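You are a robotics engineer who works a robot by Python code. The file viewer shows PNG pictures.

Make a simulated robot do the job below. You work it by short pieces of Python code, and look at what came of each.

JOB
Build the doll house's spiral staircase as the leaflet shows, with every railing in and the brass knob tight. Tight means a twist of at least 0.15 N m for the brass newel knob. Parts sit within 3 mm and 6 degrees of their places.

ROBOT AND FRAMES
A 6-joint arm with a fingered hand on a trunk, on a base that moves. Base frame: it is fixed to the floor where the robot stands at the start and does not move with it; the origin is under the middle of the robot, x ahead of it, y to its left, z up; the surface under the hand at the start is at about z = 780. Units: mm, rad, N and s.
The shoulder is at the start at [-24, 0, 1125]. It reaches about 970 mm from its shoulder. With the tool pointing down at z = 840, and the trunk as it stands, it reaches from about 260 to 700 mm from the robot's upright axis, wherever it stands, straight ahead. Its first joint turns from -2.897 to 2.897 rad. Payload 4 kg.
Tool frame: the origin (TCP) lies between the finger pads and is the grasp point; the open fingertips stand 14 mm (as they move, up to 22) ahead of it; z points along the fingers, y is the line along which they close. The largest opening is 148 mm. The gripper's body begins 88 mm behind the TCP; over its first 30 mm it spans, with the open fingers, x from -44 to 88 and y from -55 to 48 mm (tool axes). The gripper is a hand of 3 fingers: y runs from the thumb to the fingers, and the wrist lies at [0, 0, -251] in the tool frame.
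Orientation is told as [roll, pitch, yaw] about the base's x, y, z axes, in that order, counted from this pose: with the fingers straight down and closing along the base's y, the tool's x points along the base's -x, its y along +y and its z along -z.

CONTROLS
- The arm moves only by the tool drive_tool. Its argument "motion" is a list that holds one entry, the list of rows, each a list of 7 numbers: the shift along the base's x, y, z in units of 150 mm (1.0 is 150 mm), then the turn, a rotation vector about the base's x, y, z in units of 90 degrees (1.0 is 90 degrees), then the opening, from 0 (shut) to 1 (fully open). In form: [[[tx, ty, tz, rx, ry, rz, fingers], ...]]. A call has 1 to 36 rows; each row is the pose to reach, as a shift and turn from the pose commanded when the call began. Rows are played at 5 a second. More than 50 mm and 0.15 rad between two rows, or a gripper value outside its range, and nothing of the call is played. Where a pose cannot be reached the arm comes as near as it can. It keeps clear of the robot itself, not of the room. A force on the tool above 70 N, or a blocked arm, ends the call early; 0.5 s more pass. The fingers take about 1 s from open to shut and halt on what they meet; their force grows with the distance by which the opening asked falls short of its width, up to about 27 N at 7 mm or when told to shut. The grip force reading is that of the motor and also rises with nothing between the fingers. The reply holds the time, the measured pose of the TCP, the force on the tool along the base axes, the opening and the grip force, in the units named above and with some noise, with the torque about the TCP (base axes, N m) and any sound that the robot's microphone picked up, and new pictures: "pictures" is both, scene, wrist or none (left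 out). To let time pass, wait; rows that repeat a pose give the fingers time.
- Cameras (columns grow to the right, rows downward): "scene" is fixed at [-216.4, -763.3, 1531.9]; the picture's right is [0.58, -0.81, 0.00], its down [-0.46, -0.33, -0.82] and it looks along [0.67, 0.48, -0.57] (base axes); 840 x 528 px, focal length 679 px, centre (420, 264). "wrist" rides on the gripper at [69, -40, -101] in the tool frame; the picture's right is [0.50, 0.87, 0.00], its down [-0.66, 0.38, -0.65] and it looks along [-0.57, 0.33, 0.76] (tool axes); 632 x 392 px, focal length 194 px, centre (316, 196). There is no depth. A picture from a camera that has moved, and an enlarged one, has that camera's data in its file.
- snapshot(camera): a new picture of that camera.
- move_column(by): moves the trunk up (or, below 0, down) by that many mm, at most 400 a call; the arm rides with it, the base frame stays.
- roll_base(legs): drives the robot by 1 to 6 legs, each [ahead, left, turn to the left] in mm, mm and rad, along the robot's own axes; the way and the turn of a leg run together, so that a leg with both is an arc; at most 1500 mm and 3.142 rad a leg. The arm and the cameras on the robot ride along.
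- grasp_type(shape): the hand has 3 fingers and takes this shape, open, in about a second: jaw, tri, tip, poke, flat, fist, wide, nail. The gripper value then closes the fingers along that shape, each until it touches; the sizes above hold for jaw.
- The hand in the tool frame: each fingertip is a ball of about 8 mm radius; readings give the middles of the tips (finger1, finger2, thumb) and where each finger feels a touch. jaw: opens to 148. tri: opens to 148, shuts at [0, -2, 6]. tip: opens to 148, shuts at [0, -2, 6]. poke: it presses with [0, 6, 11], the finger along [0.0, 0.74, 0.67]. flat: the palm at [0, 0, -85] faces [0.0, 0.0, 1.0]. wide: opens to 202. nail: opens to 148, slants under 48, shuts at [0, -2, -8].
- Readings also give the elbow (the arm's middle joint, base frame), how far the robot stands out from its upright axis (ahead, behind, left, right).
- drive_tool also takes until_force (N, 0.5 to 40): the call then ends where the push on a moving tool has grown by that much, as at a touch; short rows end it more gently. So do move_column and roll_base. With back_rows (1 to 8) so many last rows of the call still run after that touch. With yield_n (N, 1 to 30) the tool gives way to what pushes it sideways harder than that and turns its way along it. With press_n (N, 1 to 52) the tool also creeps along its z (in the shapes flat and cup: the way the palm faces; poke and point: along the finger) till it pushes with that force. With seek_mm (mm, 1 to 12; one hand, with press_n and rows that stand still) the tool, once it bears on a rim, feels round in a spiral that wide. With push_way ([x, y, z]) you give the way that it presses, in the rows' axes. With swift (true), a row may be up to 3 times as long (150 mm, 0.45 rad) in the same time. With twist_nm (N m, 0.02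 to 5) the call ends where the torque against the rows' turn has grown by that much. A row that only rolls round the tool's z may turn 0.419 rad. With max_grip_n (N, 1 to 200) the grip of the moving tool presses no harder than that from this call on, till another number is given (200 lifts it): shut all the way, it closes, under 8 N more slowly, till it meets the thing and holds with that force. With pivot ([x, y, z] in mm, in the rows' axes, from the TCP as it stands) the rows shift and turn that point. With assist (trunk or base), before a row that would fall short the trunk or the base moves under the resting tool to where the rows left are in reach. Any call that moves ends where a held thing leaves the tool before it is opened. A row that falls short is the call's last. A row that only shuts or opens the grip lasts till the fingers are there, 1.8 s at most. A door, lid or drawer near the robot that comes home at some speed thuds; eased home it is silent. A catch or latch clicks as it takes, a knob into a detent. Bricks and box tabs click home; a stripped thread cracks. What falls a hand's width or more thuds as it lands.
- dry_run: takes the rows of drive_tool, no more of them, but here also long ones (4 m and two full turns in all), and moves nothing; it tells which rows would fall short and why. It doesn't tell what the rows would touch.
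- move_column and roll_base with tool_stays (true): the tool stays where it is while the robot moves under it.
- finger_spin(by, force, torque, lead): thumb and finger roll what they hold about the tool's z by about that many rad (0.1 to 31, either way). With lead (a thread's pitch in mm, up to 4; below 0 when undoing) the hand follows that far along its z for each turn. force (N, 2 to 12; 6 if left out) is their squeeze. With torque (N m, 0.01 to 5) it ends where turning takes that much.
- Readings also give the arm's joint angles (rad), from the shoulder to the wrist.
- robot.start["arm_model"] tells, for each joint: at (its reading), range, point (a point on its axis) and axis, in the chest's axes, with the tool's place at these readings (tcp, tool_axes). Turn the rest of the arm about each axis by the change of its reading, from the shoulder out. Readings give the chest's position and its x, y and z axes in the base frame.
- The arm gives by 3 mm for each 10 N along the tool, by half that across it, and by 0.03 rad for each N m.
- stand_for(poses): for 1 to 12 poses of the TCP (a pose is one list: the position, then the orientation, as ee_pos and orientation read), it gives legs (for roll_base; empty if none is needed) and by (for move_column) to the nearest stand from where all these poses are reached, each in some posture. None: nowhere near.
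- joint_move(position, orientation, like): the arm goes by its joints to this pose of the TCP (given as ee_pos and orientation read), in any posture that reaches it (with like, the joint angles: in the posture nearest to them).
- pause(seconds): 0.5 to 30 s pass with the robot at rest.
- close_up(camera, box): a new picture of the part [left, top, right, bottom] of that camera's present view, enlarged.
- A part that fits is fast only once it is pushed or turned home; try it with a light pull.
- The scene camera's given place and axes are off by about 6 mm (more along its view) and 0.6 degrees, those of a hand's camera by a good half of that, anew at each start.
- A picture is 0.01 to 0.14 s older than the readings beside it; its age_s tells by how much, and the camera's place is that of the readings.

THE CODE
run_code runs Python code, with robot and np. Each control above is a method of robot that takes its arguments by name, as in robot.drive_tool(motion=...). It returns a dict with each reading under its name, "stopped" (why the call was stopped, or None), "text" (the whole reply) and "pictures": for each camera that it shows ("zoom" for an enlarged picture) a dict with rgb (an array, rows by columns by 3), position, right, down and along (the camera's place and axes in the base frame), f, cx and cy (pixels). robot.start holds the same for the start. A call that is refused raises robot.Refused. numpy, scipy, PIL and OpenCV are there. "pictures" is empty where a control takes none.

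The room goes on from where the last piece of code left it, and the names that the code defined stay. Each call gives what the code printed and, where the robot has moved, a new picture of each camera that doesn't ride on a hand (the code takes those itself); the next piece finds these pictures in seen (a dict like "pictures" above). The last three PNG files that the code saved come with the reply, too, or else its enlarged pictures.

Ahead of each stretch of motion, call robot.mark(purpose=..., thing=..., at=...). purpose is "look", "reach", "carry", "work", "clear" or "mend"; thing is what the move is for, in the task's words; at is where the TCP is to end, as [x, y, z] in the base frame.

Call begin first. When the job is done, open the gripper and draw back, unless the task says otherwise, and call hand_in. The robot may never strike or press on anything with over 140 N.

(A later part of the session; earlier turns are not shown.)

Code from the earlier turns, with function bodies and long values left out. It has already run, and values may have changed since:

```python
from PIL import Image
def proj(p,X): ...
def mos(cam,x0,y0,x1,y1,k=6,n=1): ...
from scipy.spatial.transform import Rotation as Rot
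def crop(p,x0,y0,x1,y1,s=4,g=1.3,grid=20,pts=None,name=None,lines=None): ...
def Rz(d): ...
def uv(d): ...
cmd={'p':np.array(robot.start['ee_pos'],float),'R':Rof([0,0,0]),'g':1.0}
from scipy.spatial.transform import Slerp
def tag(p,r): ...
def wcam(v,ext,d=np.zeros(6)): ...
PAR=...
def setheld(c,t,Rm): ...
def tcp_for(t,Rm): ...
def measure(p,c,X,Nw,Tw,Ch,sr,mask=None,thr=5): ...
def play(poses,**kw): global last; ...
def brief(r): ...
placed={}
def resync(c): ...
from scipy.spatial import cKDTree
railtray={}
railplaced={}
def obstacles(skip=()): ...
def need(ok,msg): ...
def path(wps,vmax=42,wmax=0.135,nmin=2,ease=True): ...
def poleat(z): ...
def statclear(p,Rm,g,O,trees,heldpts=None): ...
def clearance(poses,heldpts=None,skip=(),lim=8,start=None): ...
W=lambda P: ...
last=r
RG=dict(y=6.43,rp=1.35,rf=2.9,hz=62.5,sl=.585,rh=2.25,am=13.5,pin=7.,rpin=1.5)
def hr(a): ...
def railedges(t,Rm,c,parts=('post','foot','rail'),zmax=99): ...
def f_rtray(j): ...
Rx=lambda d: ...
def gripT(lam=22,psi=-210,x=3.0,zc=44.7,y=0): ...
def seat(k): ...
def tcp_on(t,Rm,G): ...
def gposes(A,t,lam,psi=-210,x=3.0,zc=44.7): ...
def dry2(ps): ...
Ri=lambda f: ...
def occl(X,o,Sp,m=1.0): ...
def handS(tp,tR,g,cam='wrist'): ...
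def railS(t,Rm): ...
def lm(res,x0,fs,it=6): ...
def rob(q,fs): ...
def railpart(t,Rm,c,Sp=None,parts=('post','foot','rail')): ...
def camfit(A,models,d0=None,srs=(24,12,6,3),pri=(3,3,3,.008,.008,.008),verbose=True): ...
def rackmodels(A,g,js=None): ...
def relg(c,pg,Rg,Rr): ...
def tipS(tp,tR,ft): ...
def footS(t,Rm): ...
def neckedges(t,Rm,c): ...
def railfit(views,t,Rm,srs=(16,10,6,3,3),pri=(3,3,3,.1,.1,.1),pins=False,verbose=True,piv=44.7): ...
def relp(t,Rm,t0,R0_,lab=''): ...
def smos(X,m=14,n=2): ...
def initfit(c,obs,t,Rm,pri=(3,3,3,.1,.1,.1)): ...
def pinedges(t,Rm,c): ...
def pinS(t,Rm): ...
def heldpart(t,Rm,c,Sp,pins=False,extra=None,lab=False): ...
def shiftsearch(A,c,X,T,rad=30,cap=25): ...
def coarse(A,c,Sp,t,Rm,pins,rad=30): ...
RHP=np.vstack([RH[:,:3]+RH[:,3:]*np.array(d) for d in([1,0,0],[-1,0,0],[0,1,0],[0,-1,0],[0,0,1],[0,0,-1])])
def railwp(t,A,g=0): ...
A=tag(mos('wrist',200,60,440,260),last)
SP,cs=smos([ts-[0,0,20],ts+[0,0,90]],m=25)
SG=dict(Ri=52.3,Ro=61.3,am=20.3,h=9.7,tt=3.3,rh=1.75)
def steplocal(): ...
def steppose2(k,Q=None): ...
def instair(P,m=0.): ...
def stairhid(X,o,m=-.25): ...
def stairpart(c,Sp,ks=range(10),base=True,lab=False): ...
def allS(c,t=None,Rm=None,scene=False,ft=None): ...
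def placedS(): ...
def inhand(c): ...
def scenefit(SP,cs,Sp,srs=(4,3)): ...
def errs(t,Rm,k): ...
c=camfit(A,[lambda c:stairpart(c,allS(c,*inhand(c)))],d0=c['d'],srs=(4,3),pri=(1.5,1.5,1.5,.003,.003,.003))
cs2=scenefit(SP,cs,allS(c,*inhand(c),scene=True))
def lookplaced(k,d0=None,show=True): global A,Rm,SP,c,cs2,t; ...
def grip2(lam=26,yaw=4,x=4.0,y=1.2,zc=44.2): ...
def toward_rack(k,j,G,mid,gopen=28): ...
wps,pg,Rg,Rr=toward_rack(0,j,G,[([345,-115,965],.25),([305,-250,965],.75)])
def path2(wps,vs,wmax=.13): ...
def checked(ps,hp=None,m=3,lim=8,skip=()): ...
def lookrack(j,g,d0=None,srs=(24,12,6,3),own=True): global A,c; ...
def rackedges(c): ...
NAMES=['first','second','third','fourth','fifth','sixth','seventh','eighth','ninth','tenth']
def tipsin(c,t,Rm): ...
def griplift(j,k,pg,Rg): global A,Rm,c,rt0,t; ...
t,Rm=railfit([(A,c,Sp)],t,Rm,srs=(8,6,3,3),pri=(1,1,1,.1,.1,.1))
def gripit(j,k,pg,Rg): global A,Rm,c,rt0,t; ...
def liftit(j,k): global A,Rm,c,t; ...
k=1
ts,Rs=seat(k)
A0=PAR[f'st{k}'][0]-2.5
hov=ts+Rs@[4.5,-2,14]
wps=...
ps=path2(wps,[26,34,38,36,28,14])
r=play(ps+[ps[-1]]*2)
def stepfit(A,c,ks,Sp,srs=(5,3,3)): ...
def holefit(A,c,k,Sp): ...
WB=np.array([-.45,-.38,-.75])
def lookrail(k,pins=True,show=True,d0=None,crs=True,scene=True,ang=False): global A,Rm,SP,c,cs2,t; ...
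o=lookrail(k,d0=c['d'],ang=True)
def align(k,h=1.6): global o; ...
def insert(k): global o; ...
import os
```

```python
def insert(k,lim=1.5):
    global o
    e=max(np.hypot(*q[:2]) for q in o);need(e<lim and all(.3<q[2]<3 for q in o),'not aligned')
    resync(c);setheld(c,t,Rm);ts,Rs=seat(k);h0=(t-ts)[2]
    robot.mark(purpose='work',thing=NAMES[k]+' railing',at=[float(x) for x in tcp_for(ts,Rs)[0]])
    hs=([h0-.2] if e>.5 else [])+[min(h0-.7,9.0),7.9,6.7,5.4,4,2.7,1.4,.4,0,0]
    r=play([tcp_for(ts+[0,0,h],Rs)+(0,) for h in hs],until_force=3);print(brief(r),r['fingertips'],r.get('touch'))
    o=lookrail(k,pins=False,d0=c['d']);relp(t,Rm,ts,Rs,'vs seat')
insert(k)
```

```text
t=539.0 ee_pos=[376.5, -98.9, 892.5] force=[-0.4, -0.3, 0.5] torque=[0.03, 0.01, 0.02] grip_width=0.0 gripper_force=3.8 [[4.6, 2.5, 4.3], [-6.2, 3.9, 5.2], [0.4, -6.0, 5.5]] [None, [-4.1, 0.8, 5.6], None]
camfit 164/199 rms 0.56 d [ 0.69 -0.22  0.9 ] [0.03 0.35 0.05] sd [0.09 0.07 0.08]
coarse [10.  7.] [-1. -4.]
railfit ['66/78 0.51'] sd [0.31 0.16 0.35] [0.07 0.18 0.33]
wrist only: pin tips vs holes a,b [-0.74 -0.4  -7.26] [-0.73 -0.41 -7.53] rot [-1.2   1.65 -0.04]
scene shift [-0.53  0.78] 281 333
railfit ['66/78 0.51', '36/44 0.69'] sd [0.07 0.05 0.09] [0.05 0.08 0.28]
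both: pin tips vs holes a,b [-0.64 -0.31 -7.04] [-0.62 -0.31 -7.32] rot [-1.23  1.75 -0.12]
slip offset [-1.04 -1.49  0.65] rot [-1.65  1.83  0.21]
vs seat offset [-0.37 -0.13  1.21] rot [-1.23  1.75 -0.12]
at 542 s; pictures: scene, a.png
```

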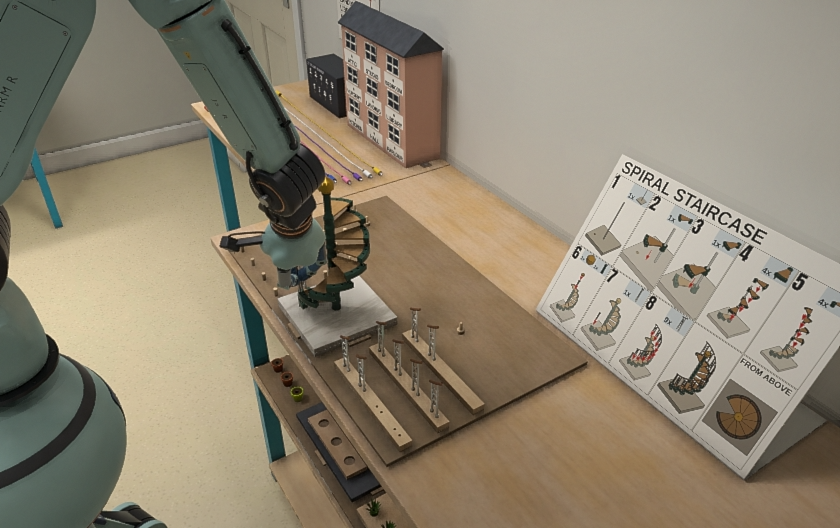

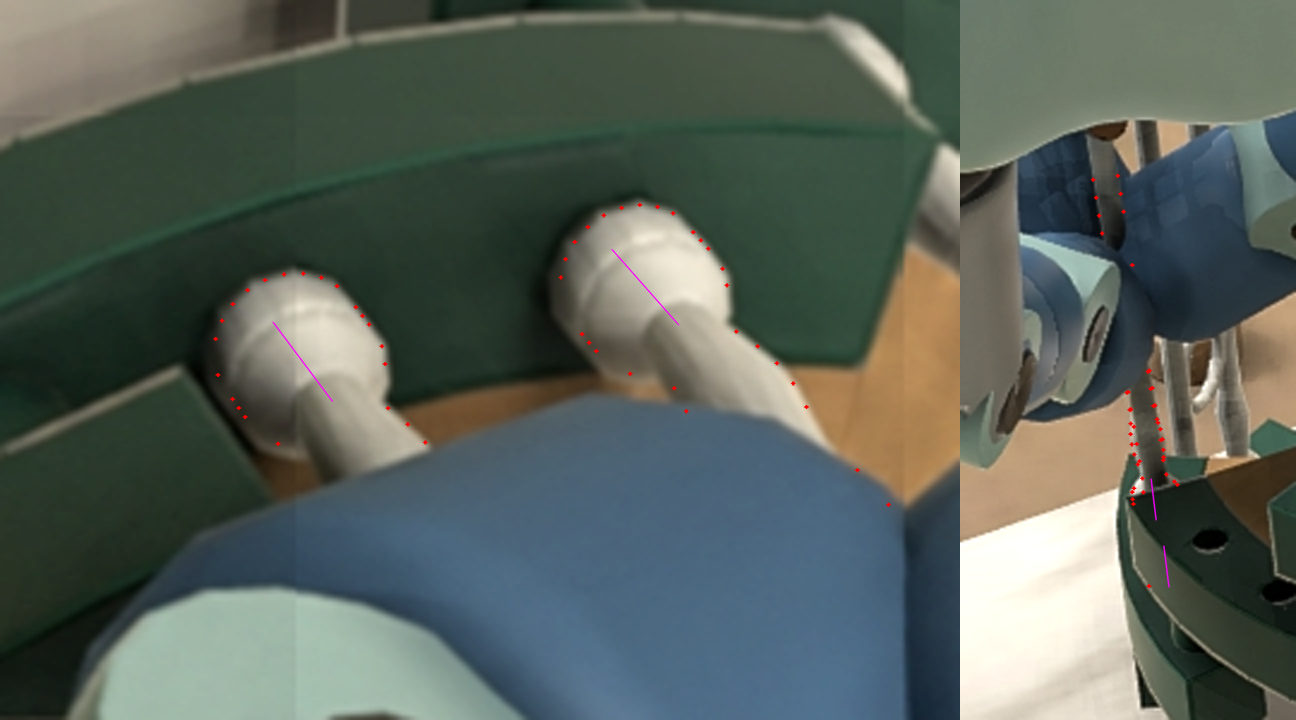

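```python
def release(k,g=20):
    resync(c);Rs=seat(k)[1];O=obstacles();tr={n:cKDTree(v[0]) for n,v in O.items()}
    cl={n:round(v,1) for n,v in statclear(cmd['p'],cmd['R'],g/148,O,tr).items() if v<8};print(cl);need(all(v>0 for v in cl.values()),'clearance')
    robot.mark(purpose='clear',thing=NAMES[k]+' railing',at=[float(x) for x in cmd['p']+Rs@[0,30,60]])
    p0=cmd['p'].copy();R0_=cmd['R'].copy()
    r=play([(p0,R0_,x/148) for x in (7,13,g,g)]);print(brief(r),r['fingertips'],r.get('touch'))
    lookplaced(k,d0=c['d']);tipsin(c,t,Rm);railplaced[k]=seat(k)
release(k)
```

```text
{('step6', 'finger'): 7.3, ('step7', 'finger'): 5.5, ('step8', 'finger'): 5.5, ('rail1', 'tip'): 5.1}
t=543.8 ee_pos=[376.7, -98.8, 892.6] force=[0.3, 0.9, -0.9] mean force=[0.0, -0.26, -0.11] torque=[0.0, -0.01, -0.01] grip_width=19.6 gripper_force=0.1 [[15.3, 9.2, 6.8], [-16.8, 8.7, 5.2], [-0.2, -17.6, 6.1]] None
camfit 207/243 rms 0.69 d [ 0.44 -0.28  0.38] [-0.03  0.07  0.05] sd [0.06 0.06 0.06]
scene shift [-0.56  0.17] 266 335
coarse [-1.  5.] [-4.  0.]
railfit ['106/116 0.64', '63/76 0.62'] sd [0.06 0.06 0.06] [0.06 0.08 0.21]
vs seat offset [-0.6  -0.06 -0.41] rot [-0.25  0.21 -2.26]
tips in railing frame [[13.7, -10.6, 49.6], [-14.5, 3.7, 44.0], [12.4, 17.8, 37.3]]
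at 544 s; pictures: scene, a.png
```

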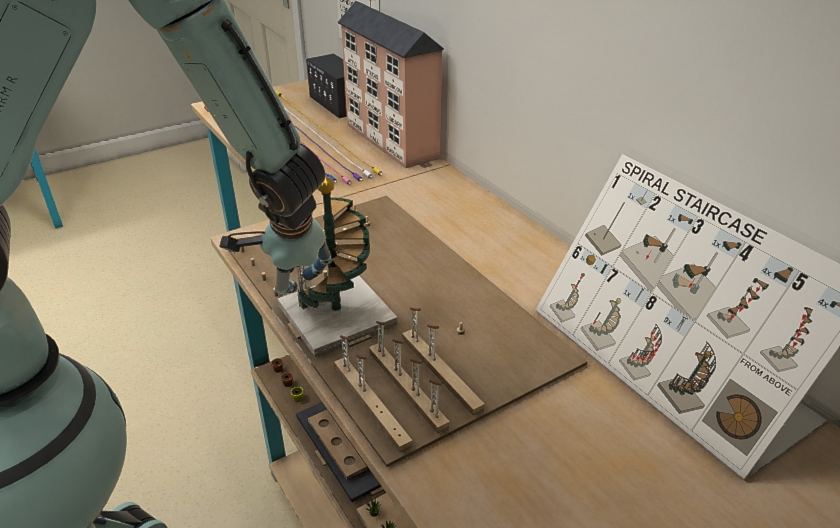

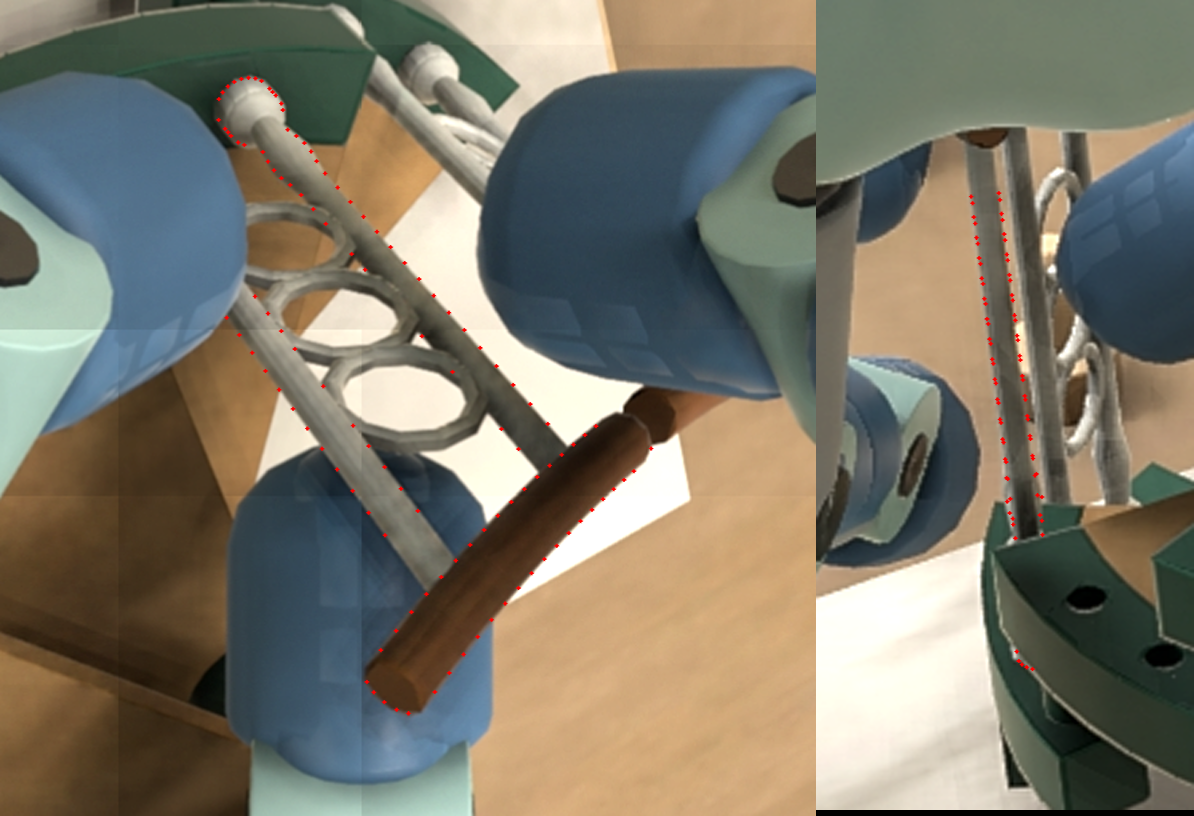

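```python
def toward_rack(k,j,G,mid,gopen=28,lift=(0,30,60)):
    Rs=seat(k)[1];p0=cmd['p'].copy();R0_=cmd['R'].copy();Rr=railtray[j][1];pg,Rg=tcp_on(*railtray[j],G)
    F=(np.array(last['fingertips'])@R0_.T+p0-seat(k)[0])@Rs;xi=F[:,0].min();xo=np.sort(F[:,0])[1];dx=float(np.clip(-(xi+xo)/2-.5,-2,2));print('dx',round(dx,2))
    A0=PAR[f'st{k}'][0]-2.5-(360 if k>=6 else 0);dA=158.3-A0
    base=lambda f:Slerp([0,1],Rot.from_matrix([R0_,Rz(-dA)@Rg]))(min(1,f)).as_matrix()
    Ri=lambda f:Rz(dA*f)@base(f)
    wps=[(p0+Rs@[dx*.8,5,10],R0_,23/148),(p0+Rs@[dx,17,33],R0_,25/148),(p0+Rs@lift,Ri(0.01),gopen/148)]
    wps+=[(np.array(p,float),Ri(f),gopen/148) for p,f in mid]+[(pg+Rr@[0,12,72],Ri(.99),gopen/148),(pg+Rr@[0,6,32],Rg,gopen/148),(pg,Rg,gopen/148)]
    return path2(wps,[10,18,28]+[40]*(len(mid)+1)+[26,16]),pg,Rg,Rr
def fetch(k,j,G,mid,**kw):
    global pg,Rg,Rr
    resync(c);ps,pg,Rg,Rr=toward_rack(k-1,j,G,mid,**kw);checked(ps,m=2.5)
    robot.mark(purpose='reach',thing=NAMES[k]+' railing',at=[float(x) for x in pg])
    r=play(ps+[ps[-1]]*2);print(brief(r));need(not r['stopped'],'stopped')
    lookrack(j,28/148,d0=[.3,1.2,1.0,0,0,0]);relg(c,pg,Rg,Rr);need(c['frac']>.7 and np.linalg.norm(c['tp']-pg)<3.5,'rack fit')
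G=grip2(26,1.5,3.5,1.0,44.2)
fetch(2,1,G,[([335,-190,975],.5)]);gripit(1,2,pg,Rg);liftit(1,2)
```

```text
dx 0.62
14 rows {('step7', 'finger'): (7.6, 0), ('step8', 'finger'): (7.6, 0), ('rail1', 'tip'): (6.8, 0), ('rail2', 'tip'): (3.1, 0), ('rtray1', 'tip'): (5.3, 12)}
t=547.1 ee_pos=[307.7, -287.9, 851.9] force=[-0.3, -1.1, 0.9] mean force=[-0.16, -0.12, 0.1] torque=[0.02, 0.02, 0.0] grip_width=27.4 gripper_force=0.1
camfit 455/541 rms 0.67 d [-0.62  1.19  0.95] [-0.01 -0.02 -0.06] sd [0.04 0.02 0.04]
rel. to grip pose [ 0.34 -0.98 -0.25] [-0.24  0.07  0.24]
t=548.8 ee_pos=[306.9, -288.9, 853.2] force=[0.1, 0.2, -0.8] mean force=[-0.24, 0.12, 0.4] torque=[-0.04, 0.01, 0.02] grip_width=3.3 gripper_force=3.5 [[5.4, 2.6, 4.8], [-8.7, 5.1, 5.8], [0.4, -9.4, 5.5]] [[2.3, 3.4, 5.5], [-3.2, 2.6, 5.7], [-1.9, -4.0, 6.7]]
camfit 338/397 rms 0.66 d [0.62 1.17 0.28] [-0.19  0.08 -0.14] sd [0.04 0.04 0.05]
rel. to grip pose [-0.44 -0.19  0.38] [ 0.21 -0.2  -0.33]
coarse [9. 5.] [10.  6.]
railfit ['69/82 0.62'] sd [0.35 0.19 0.37] [0.08 0.2  0.36]
in rack offset [-0.18 -0.76  1.13] rot [-0.15 -0.03 -1.39]
tips in railing frame [[6.8, -2.2, 46.7], [-6.8, 1.1, 43.6], [7.9, 9.1, 40.5]]
t=550.7 ee_pos=[307.6, -287.0, 877.6] force=[-0.5, -0.3, 0.1] torque=[0.01, 0.02, 0.02] grip_width=3.0 gripper_force=3.7 [[5.4, 2.6, 4.8], [-8.1, 4.7, 6.3], [0.4, -9.4, 5.5]] [None, [-3.2, 3.3, 5.5], [-2.7, -4.3, 6.7]]
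camfit 411/458 rms 0.59 d [-0.67  0.05  1.58] [-0.24  0.   -0.14] sd [0.04 0.05 0.04]
coarse [ 9. -4.] [-4.  1.]
railfit ['88/100 0.63'] sd [0.28 0.15 0.3 ] [0.07 0.15 0.33]
slip offset [ 0.68 -1.08  0.43] rot [-1.43 -0.22  0.71]
 offset [ 1.24 -2.34 27.27] rot [-1.56 -0.15 -0.69]
tips in railing frame [[6.2, -2.4, 46.2], [-6.6, 1.1, 42.8], [7.5, 9.1, 40.3]]
at 551 s; pictures: scene, b.png, a.png
```

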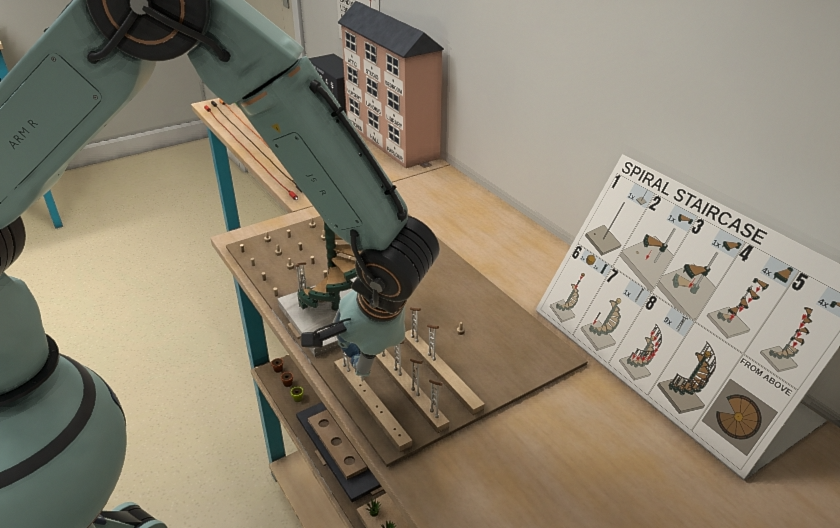

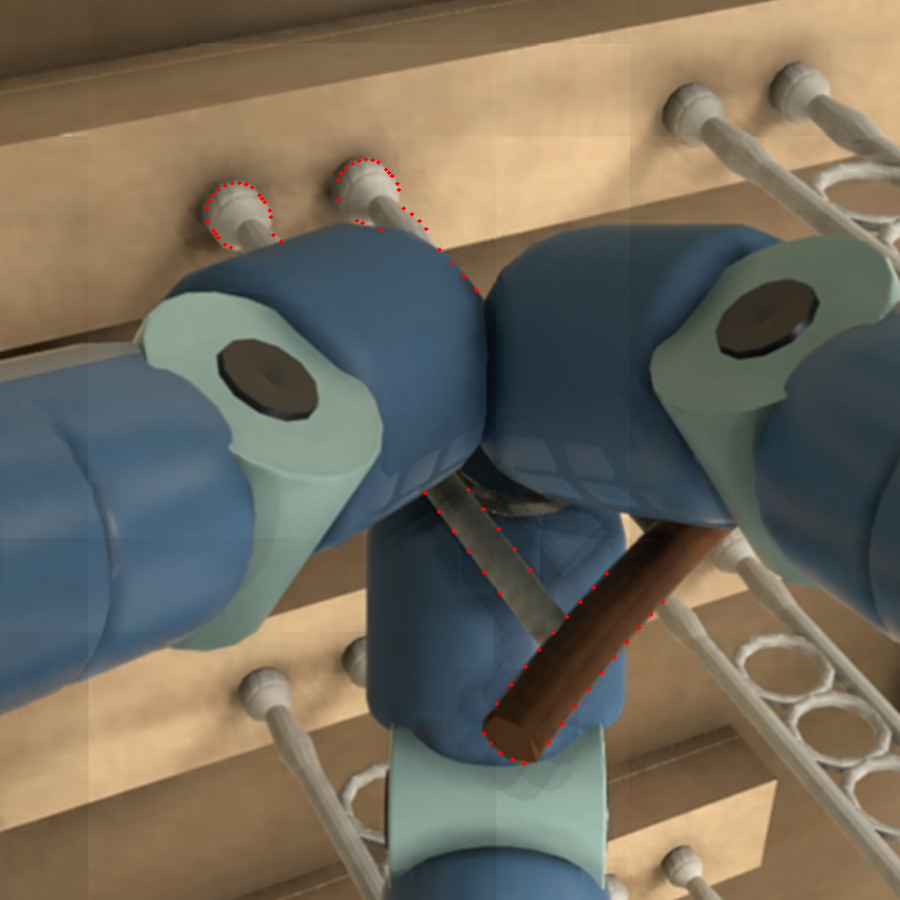

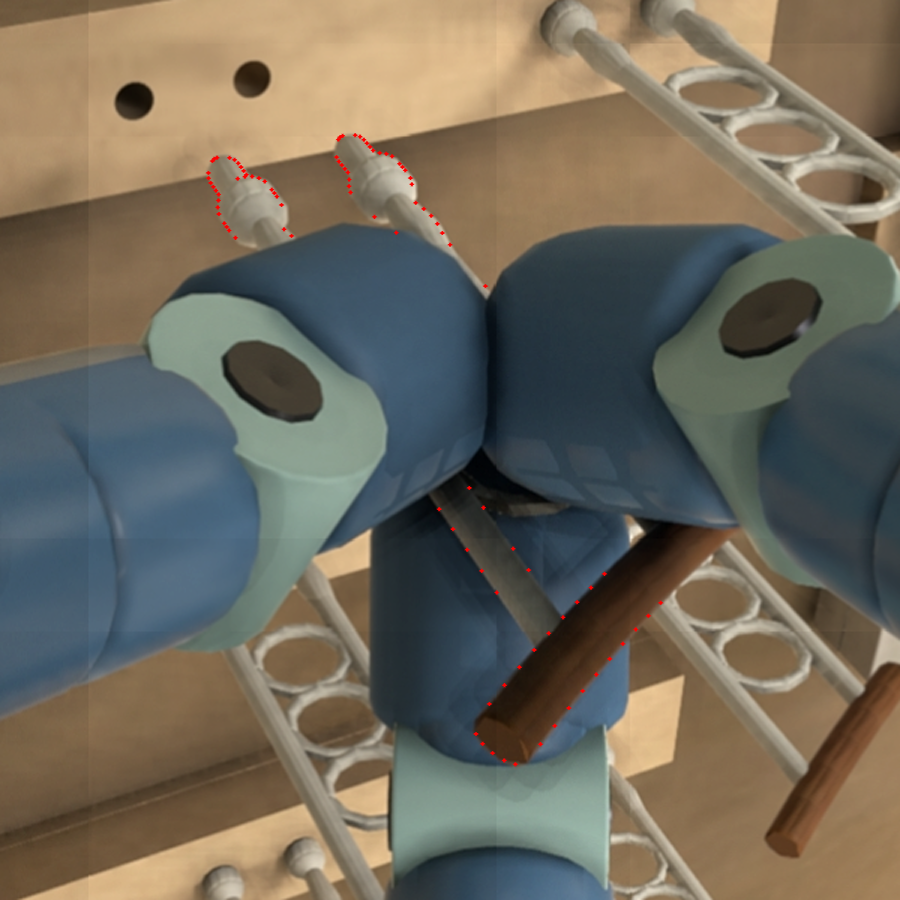

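```python
def carry(k,mids,off=(3.5,-1.5,14.5),via=(8,2,28),m=3.):
    global o,ts,Rs
    setheld(c,t+Rm@WB,Rm);ts,Rs=seat(k);A0=PAR[f'st{k}'][0]-2.5-(360 if k>=6 else 0);hov=ts+Rs@off
    wps=[(cmd['p']+[0,0,35],cmd['R'],0)]+[railwp(np.array(p,float),158.3+f*(A0-158.3)) for p,f in mids]+[railwp(hov+Rs@via,A0),railwp(hov,A0)]
    ps=path2(wps,[26]+[36]*len(mids)+[28,14]);checked(ps,RHP,m=m,lim=9)
    r=play(ps+[ps[-1]]*2);print(brief(r),r['fingertips'],r.get('touch'),r['joint angles']);need(not r['stopped'],'stopped')
    o=lookrail(k,ang=True);need(railfit.frac[0]>.55 and c['frac']>.6,'fit')
k=2
carry(k,[([314,-268,906],.2),([342,-185,922],.7)]);os.replace('a.png','c.png');align(k);os.replace('a.png','b.png');insert(k)
```

```text
12 rows {('step4', 'held'): (4.9, 11), ('step10', 'finger'): (6.2, 11), ('rail2', 'held'): (6.4, 11), ('step9', 'finger'): (6.2, 11), ('rail2', 'tip'): (6.3, 11), ('step3', 'held'): (6.6, 11)}
t=553.6 ee_pos=[365.7, -127.0, 924.2] force=[0.8, 0.9, 0.1] mean force=[-0.11, -0.12, -0.76] torque=[-0.04, 0.02, 0.01] grip_width=3.0 gripper_force=4.0 [[5.4, 2.6, 4.8], [-8.1, 4.7, 6.3], [0.4, -9.4, 5.5]] [None, [-3.5, 3.5, 6.1], [-1.1, -3.7, 6.0]] [0.555, 0.429, 0.0, 2.046, 0.628, 0.846, -1.957]
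camfit 204/267 rms 0.70 d [0.68 0.47 0.46] [ 0.05  0.16 -0.16] sd [0.1  0.07 0.07]
stepfit 198 262 d [0.46 0.6  0.47] angles {3: np.float64(172.49), 4: np.float64(202.55)} change [-0.03 -0.14]
coarse [2. 0.] [0. 3.]
railfit ['95/106 0.69'] sd [0.28 0.14 0.3 ] [0.06 0.15 0.31]
wrist only: pin tips vs holes a,b [ 2.55 -0.67  5.48] [ 2.6  -0.67  5.37] rot [-0.47 -0.49 -0.24]
holes vs model [-0.22 -0.02  0.11] 56
scene shift [-0.99  0.18] 293 344
railfit ['95/105 0.72', '111/119 0.70'] sd [0.11 0.06 0.11] [0.04 0.08 0.26]
both: pin tips vs holes a,b [ 2.38 -0.79  5.08] [ 2.36 -0.79  4.99] rot [-0.4  -0.61  0.06]
slip offset [ 0.18 -0.17  0.19] rot [-0.26 -0.44  0.02]
Traceback (most recent call last):
  File "code210", line 9, in <module>
    carry(k,[([314,-268,906],.2),([342,-185,922],.7)]);os.replace('a.png','c.png');align(k);os.replace('a.png','b.png');insert(k)
    ~~~~~^^^^^^^^^^^^^^^^^^^^^^^^^^^^^^^^^^^^^^^^^^^^^
  File "code210", line 7, in carry
    o=lookrail(k,ang=True);need(railfit.frac[0]>.55 and c['frac']>.6,'fit')
                                                        ~^^^^^^^^
KeyError: 'frac'
at 554 s; pictures: scene, a.png
```

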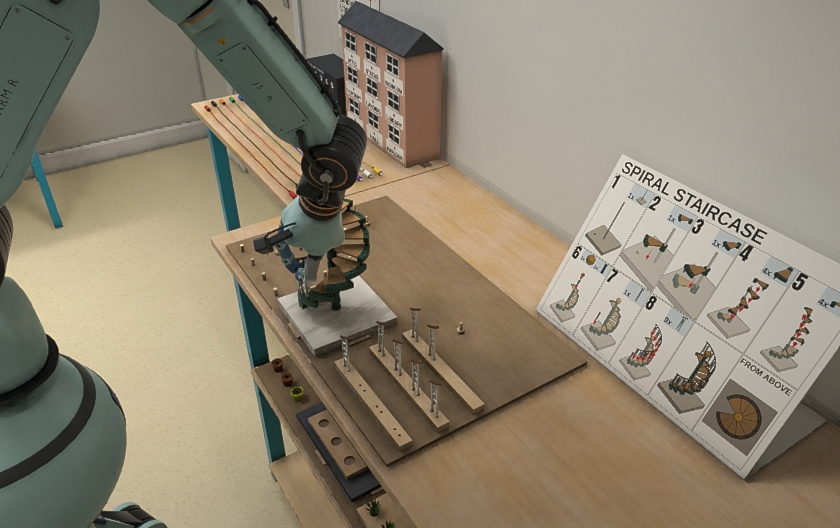

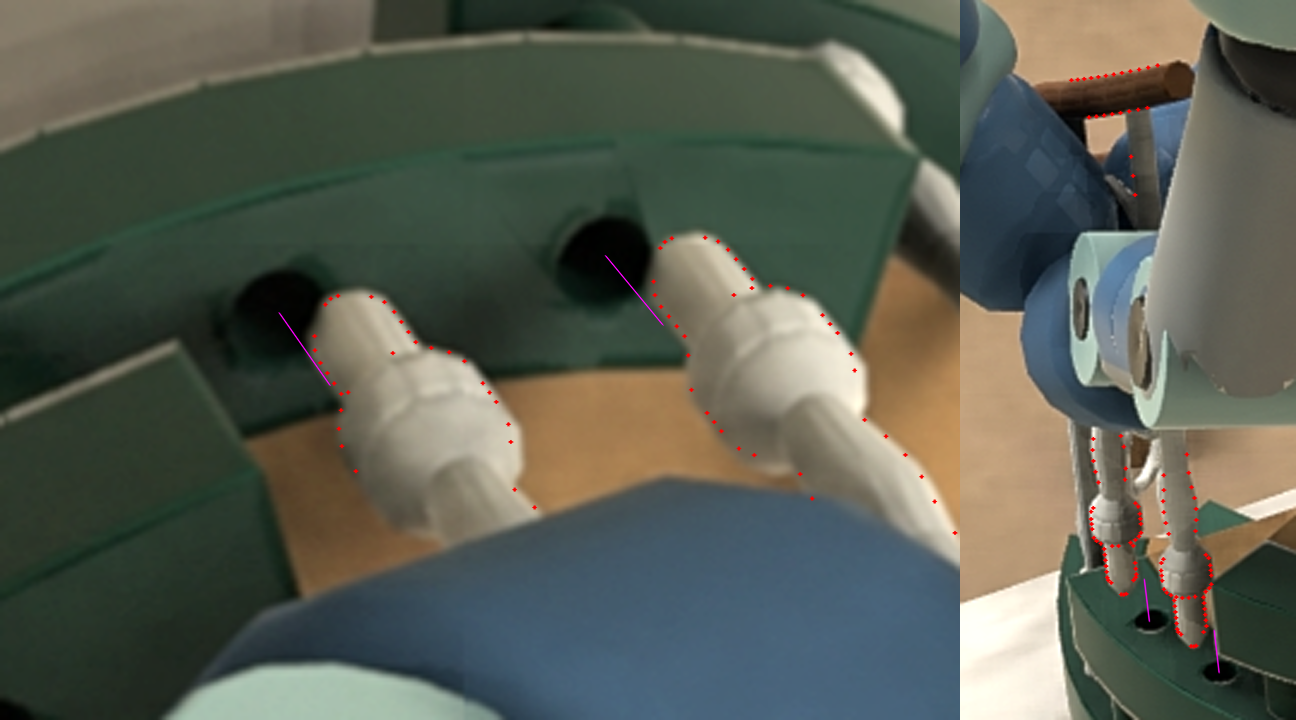

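```python
_sf=stepfit
def stepfit(A,c,ks,Sp,srs=(5,3,3)):
    cc=_sf(A,c,ks,Sp,srs);cc['frac']=c['frac'];return cc
align(k);os.replace('a.png','b.png');insert(k)
```

```text
3 {('step3', 'held'): (4.3, 2), ('rail2', 'tip'): (4.1, 2)}
t=554.6 ee_pos=[367.4, -127.8, 920.6] force=[-0.1, 0.3, 0.3] torque=[-0.02, 0.04, 0.0] grip_width=3.0 gripper_force=3.6
camfit 204/260 rms 0.66 d [0.21 0.34 0.42] [ 0.03  0.28 -0.25] sd [0.1  0.06 0.07]
coarse [0. 1.] [0. 0.]
railfit ['96/108 0.68'] sd [0.27 0.14 0.29] [0.06 0.15 0.32]
wrist only: pin tips vs holes a,b [0.15 0.57 2.12] [0.14 0.57 2.08] rot [-0.18  0.65  0.04]
holes vs model [-0.27 -0.06  0.07] 35
scene shift [-1.02  0.21] 289 346
railfit ['97/108 0.75', '88/99 0.76'] sd [0.11 0.06 0.12] [0.05 0.09 0.28]
both: pin tips vs holes a,b [0.29 0.62 2.09] [0.31 0.62 2.06] rot [-0.15  0.53 -0.09]
slip offset [0.5  0.31 0.66] rot [-0.05  0.2  -0.15]
t=556.9 ee_pos=[368.9, -127.0, 909.8] force=[0.8, 0.3, 1.0] torque=[0.0, -0.02, 0.02] grip_width=2.1 gripper_force=4.1 [[5.4, 2.6, 4.8], [-8.1, 4.7, 6.3], [0.4, -9.4, 5.5]] [[2.6, 2.7, 6.0], [-2.9, 2.0, 5.6], [-1.9, -3.9, 5.8]]
camfit 177/211 rms 0.70 d [-0.16  0.16  1.51] [ 0.11  0.39 -0.24] sd [0.09 0.06 0.08]
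coarse [1. 0.] [ 1. -4.]
railfit ['68/83 0.51'] sd [0.3  0.16 0.32] [0.07 0.17 0.34]
wrist only: pin tips vs holes a,b [ 0.07 -0.34 -7.6 ] [-0.02 -0.34 -7.64] rot [-0.19  0.32  0.4 ]
scene shift [-0.97  0.86] 268 309
railfit ['67/83 0.49', '63/68 0.86'] sd [0.14 0.08 0.15] [0.05 0.1  0.3 ]
both: pin tips vs holes a,b [-0.11 -0.5  -8.25] [-0.25 -0.5  -8.26] rot [-0.07 -0.03  0.63]
slip offset [-0.28 -0.4  -0.57] rot [-0.02  0.28  0.68]
vs seat offset [-0.19 -0.49  0.15] rot [-0.07 -0.03  0.63]
at 558 s; pictures: scene, b.png, a.png
```

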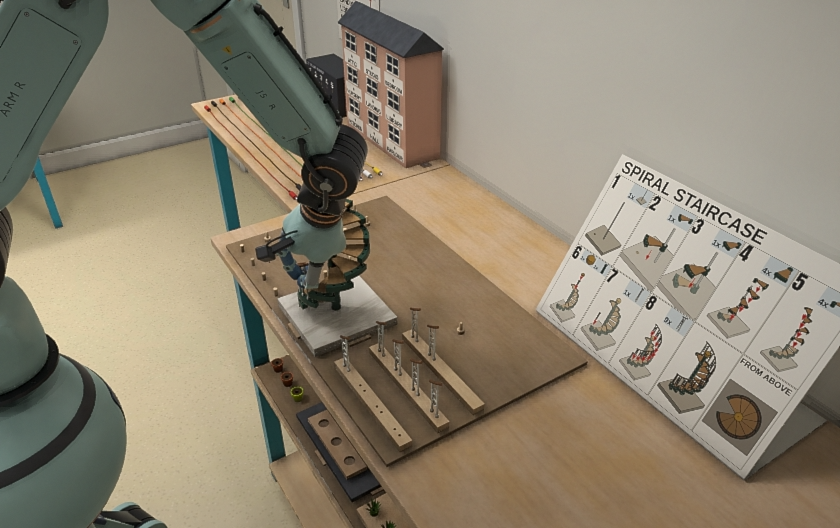

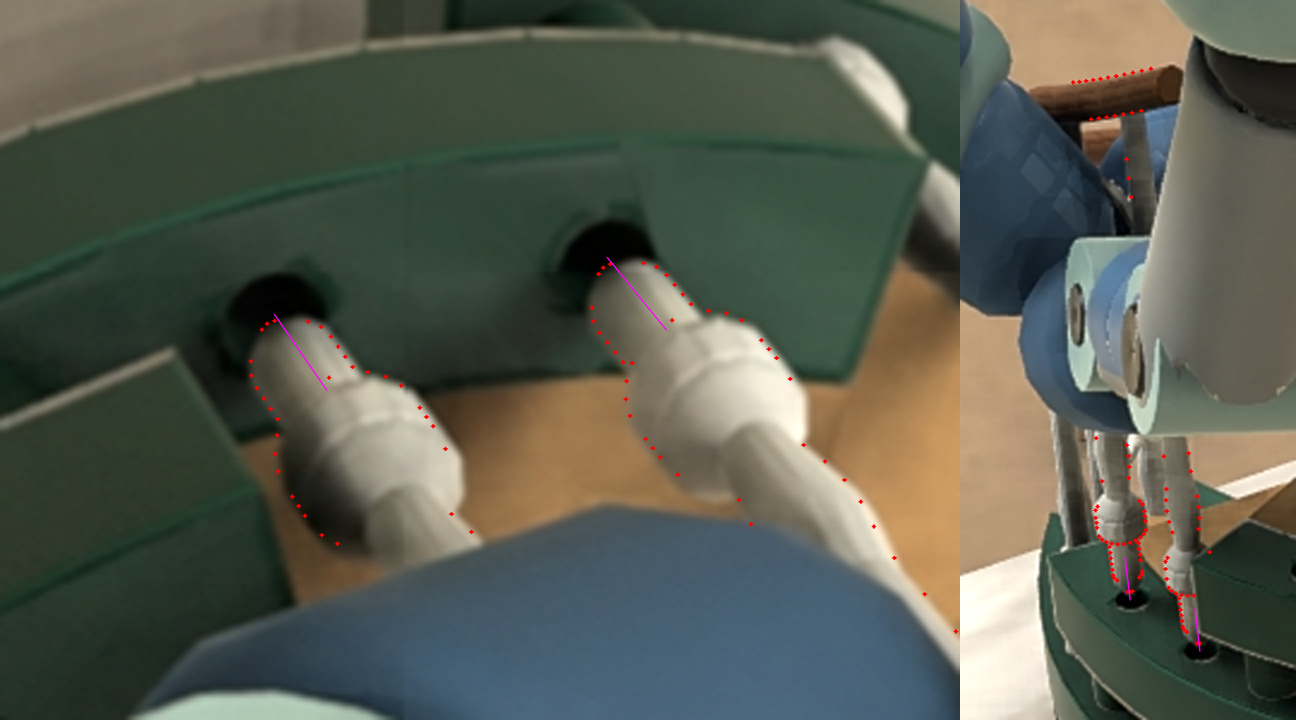

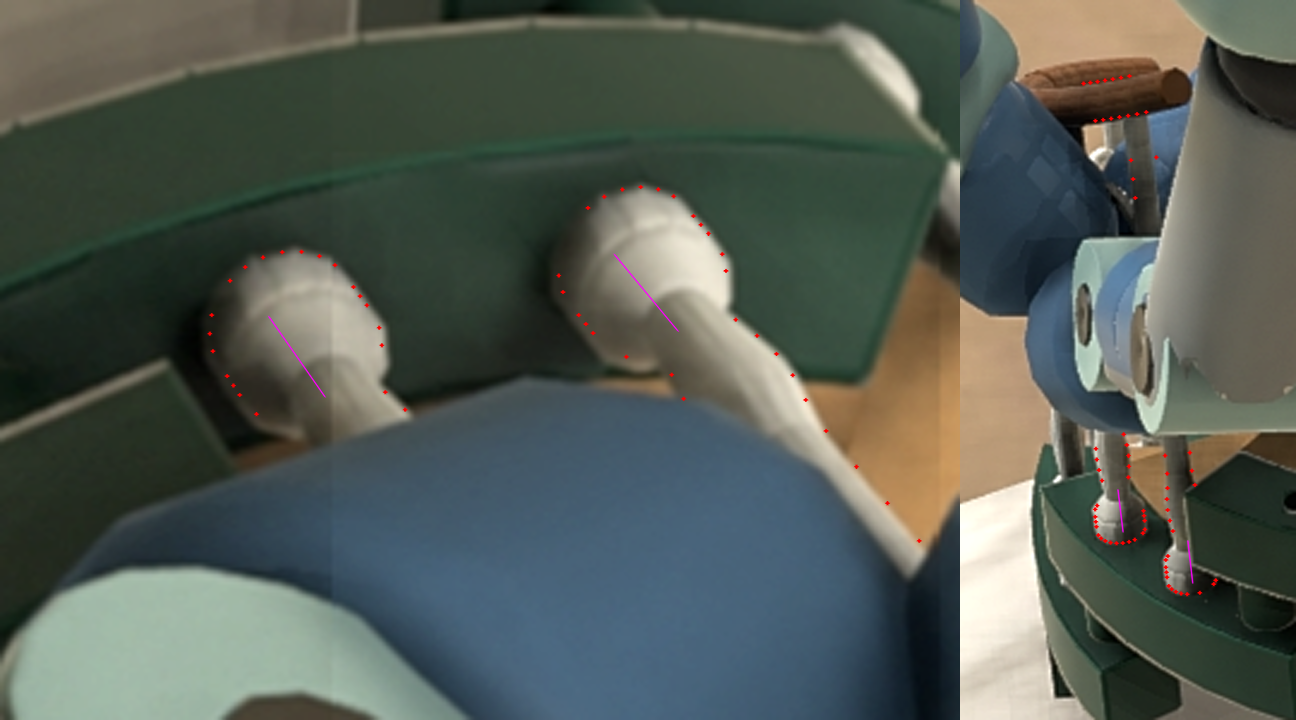

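```python
def seated(k,lim=1.2):
    ts,Rs=seat(k);need(np.linalg.norm(t-ts)<lim and np.degrees(Rot.from_matrix(Rm@Rs.T).magnitude())<3.5,'not seated')
release(2);seated(2);os.replace('a.png','c.png')
fetch(3,0,G,[([340,-205,970],.55)]);gripit(0,3,pg,Rg);liftit(0,3)
```

```text
{('pole', 'finger'): 6.7, ('step7', 'finger'): 4.0, ('step8', 'finger'): 1.3, ('step9', 'finger'): 1.3, ('step10', 'finger'): 7.8, ('rail2', 'tip'): 3.1}
t=559.3 ee_pos=[367.8, -126.5, 909.6] force=[0.6, -0.1, -0.1] mean force=[0.08, -0.01, 0.69] torque=[0.03, 0.0, -0.02] grip_width=19.7 gripper_force=0.1 [[15.3, 9.6, 4.3], [-16.1, 9.1, 6.0], [0.3, -17.6, 6.2]] None
camfit 209/254 rms 0.68 d [0.65 0.04 0.48] [-0.02 -0.21 -0.1 ] sd [0.08 0.04 0.07]
scene shift [-1.05  0.36] 244 284
coarse [1. 2.] [-1. -4.]
railfit ['94/112 0.71', '74/88 0.69'] sd [0.1  0.09 0.13] [0.06 0.1  0.22]
vs seat offset [0.2  0.17 0.36] rot [-0.17  0.67 -1.31]
tips in railing frame [[11.4, -12.5, 50.2], [-16.3, -0.0, 42.0], [10.4, 15.1, 35.9]]
dx 1.64
12 rows {('step7', 'finger'): (7.0, 0), ('step8', 'finger'): (3.9, 0), ('step9', 'finger'): (3.8, 0), ('step10', 'finger'): (7.4, 1), ('rail2', 'tip'): (5.2, 0), ('rail3', 'tip'): (3.2, 0), ('rtray0', 'tip'): (5.3, 10)}
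t=562.2 ee_pos=[326.1, -240.5, 854.6] force=[0.0, -0.2, -0.4] mean force=[0.11, 0.23, 0.02] torque=[0.01, -0.02, -0.01] grip_width=27.6 gripper_force=0.0
camfit 248/292 rms 0.71 d [-0.57 -0.2  -0.6 ] [0.05 0.08 0.05] sd [0.07 0.03 0.07]
rel. to grip pose [ 0.25 -0.78  0.9 ] [ 0.19 -0.13  0.11]
t=563.9 ee_pos=[323.8, -242.0, 852.4] force=[0.3, -0.4, 0.4] mean force=[0.18, 0.08, 0.02] torque=[0.04, 0.0, -0.02] grip_width=11.3 gripper_force=3.9 [[8.2, 4.2, 4.4], [-8.5, 5.0, 4.3], [-0.2, -9.7, 3.9]] [[1.8, 7.6, 3.9], [-2.5, 2.3, 4.9], [-4.2, -5.1, 5.9]]
camfit 129/140 rms 0.62 d [0.68 0.89 0.93] [-0.    0.14 -0.03] sd [0.07 0.08 0.19]
rel. to grip pose [ 1.07 -0.02  0.24] [ 0.26 -0.17  0.03]
coarse [8. 3.] [-11.   7.]
railfit ['39/59 0.76'] sd [0.43 0.2  0.44] [0.1  0.25 0.43]
in rack offset [-0.09 -0.95  0.04] rot [-2.07 -0.75  0.6 ]
tips in railing frame [[10.4, -6.1, 48.9], [-4.6, 0.8, 46.0], [9.8, 9.0, 42.8]]
Traceback (most recent call last):
  File "code212", line 4, in <module>
    fetch(3,0,G,[([340,-205,970],.55)]);gripit(0,3,pg,Rg);liftit(0,3)
                                        ~~~~~~^^^^^^^^^^^
  File "code203", line 8, in gripit
    need(r['grip_width']<7 and r['gripper_force']>2.5 and r.get('touch'),'grip')
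    ~~~~^^^^^^^^^^^^^^^^^^^^^^^^^^^^^^^^^^^^^^^^^^^^^^^^^^^^^^^^^^^^^^^^^^^^^^^^
  File "code37", line 4, in need
    if not ok: raise Halt(msg)
               ^^^^^^^^^^^^^^^
Halt: grip
at 564 s; pictures: scene, c.png, a.png, b.png
```

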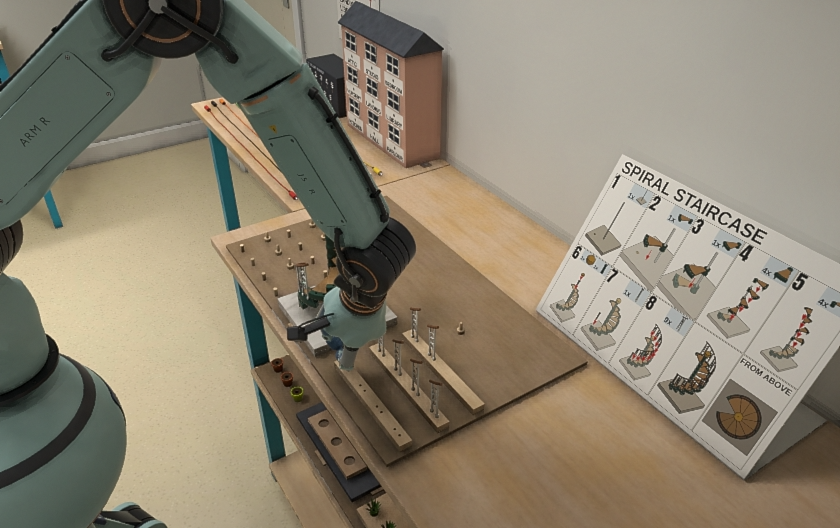

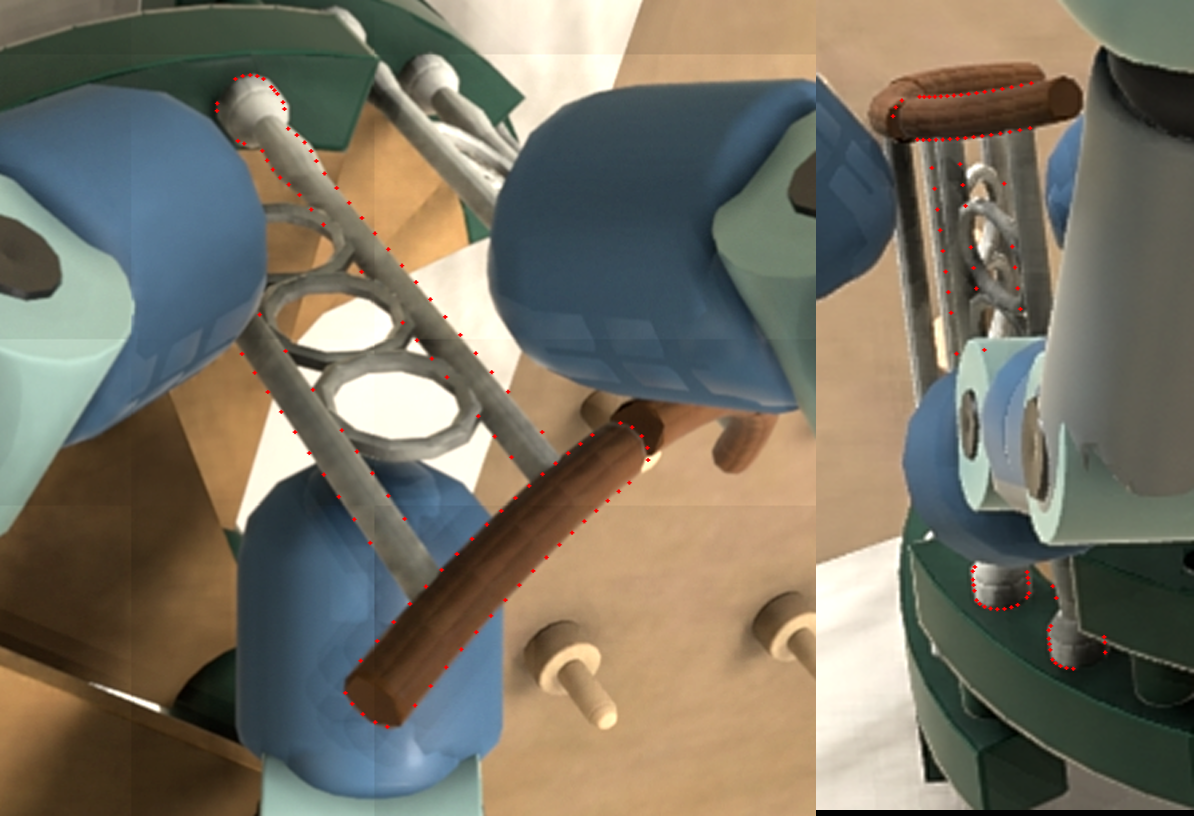

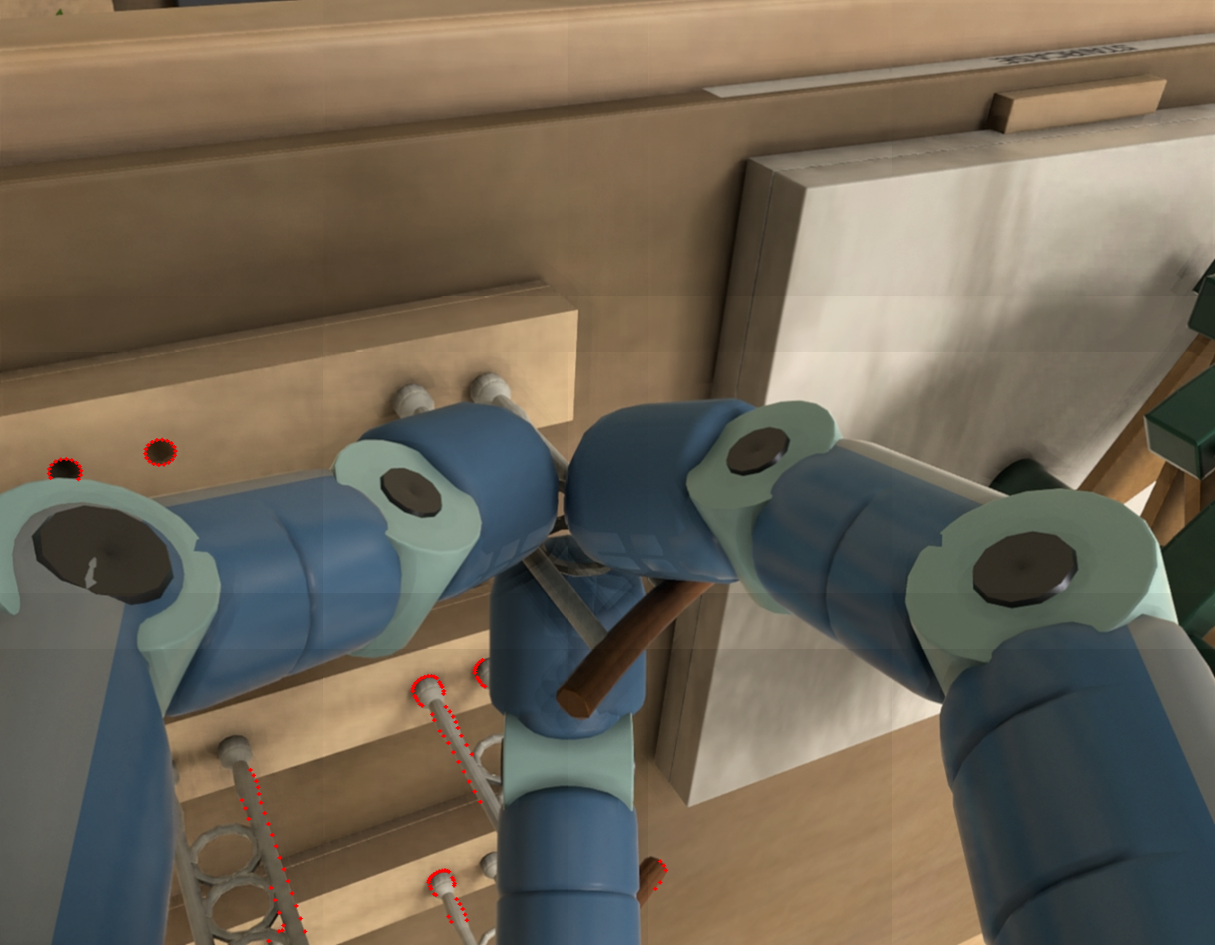

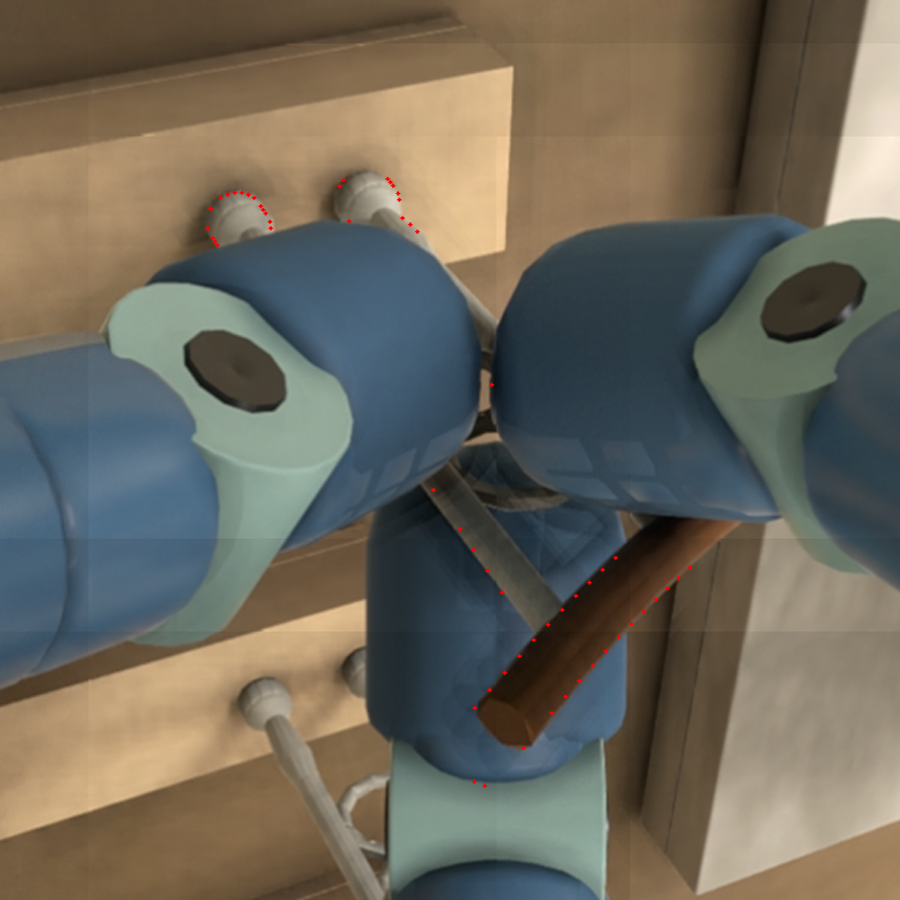

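```python
def bestfit(A,c,Sp,t0,R0_,pins,rad=25,pri=(1,1,1,.1,.1,.1),extra=None):
    """try several starts and keep the fit with most edge points"""
    cands=[(t0,R0_),coarse(A,c,Sp,t0,R0_,pins,rad)];pv=np.array([0,0,44.7])
    for dz in(0,1.5):
        for ax,ay in((2,0),(-2,0),(0,2),(0,-2)):
            R_=R0_@Rot.from_rotvec(np.radians([ax,ay,0])).as_matrix();cands.append((t0+R0_@[0,0,dz],R_) if not pins else (t0+R0_@(pv+[0,0,dz-.7])-R_@pv,R_))
    best=None
    for tt,RR in cands:
        a,b=railfit([(A,c,Sp)+((extra,) if extra else ())],tt,RR,srs=(10,6,3),pins=pins,pri=pri,verbose=False);sc=railfit.frac[0]*len(railfit.pts[0])
        if best is None or sc>best[0]: best=(sc,a,b)
    return railfit([(A,c,Sp)+((extra,) if extra else ())],best[1],best[2],srs=(4,3,3),pins=pins,pri=pri)
Sp=allS(c);t,Rm=bestfit(A,c,Sp,*rt0,False);relp(t,Rm,*rt0,'in rack');tipsin(c,t,Rm)
crop(A,300,300,900,900,s=1.8,g=1.4,grid=0,pts=proj(c,railfit.pts[0]),name='b.png');
```

```text
coarse [8. 3.] [-11.   7.]
railfit ['69/76 0.63'] sd [0.3  0.2  0.37] [0.08 0.18 0.33]
in rack offset [ 0.64 -0.25  2.08] rot [-0.67  2.47 -3.07]
tips in railing frame [[7.3, -5.0, 47.5], [-7.9, 0.8, 43.6], [6.1, 9.9, 41.0]]
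at 564 s; pictures: b.png
```

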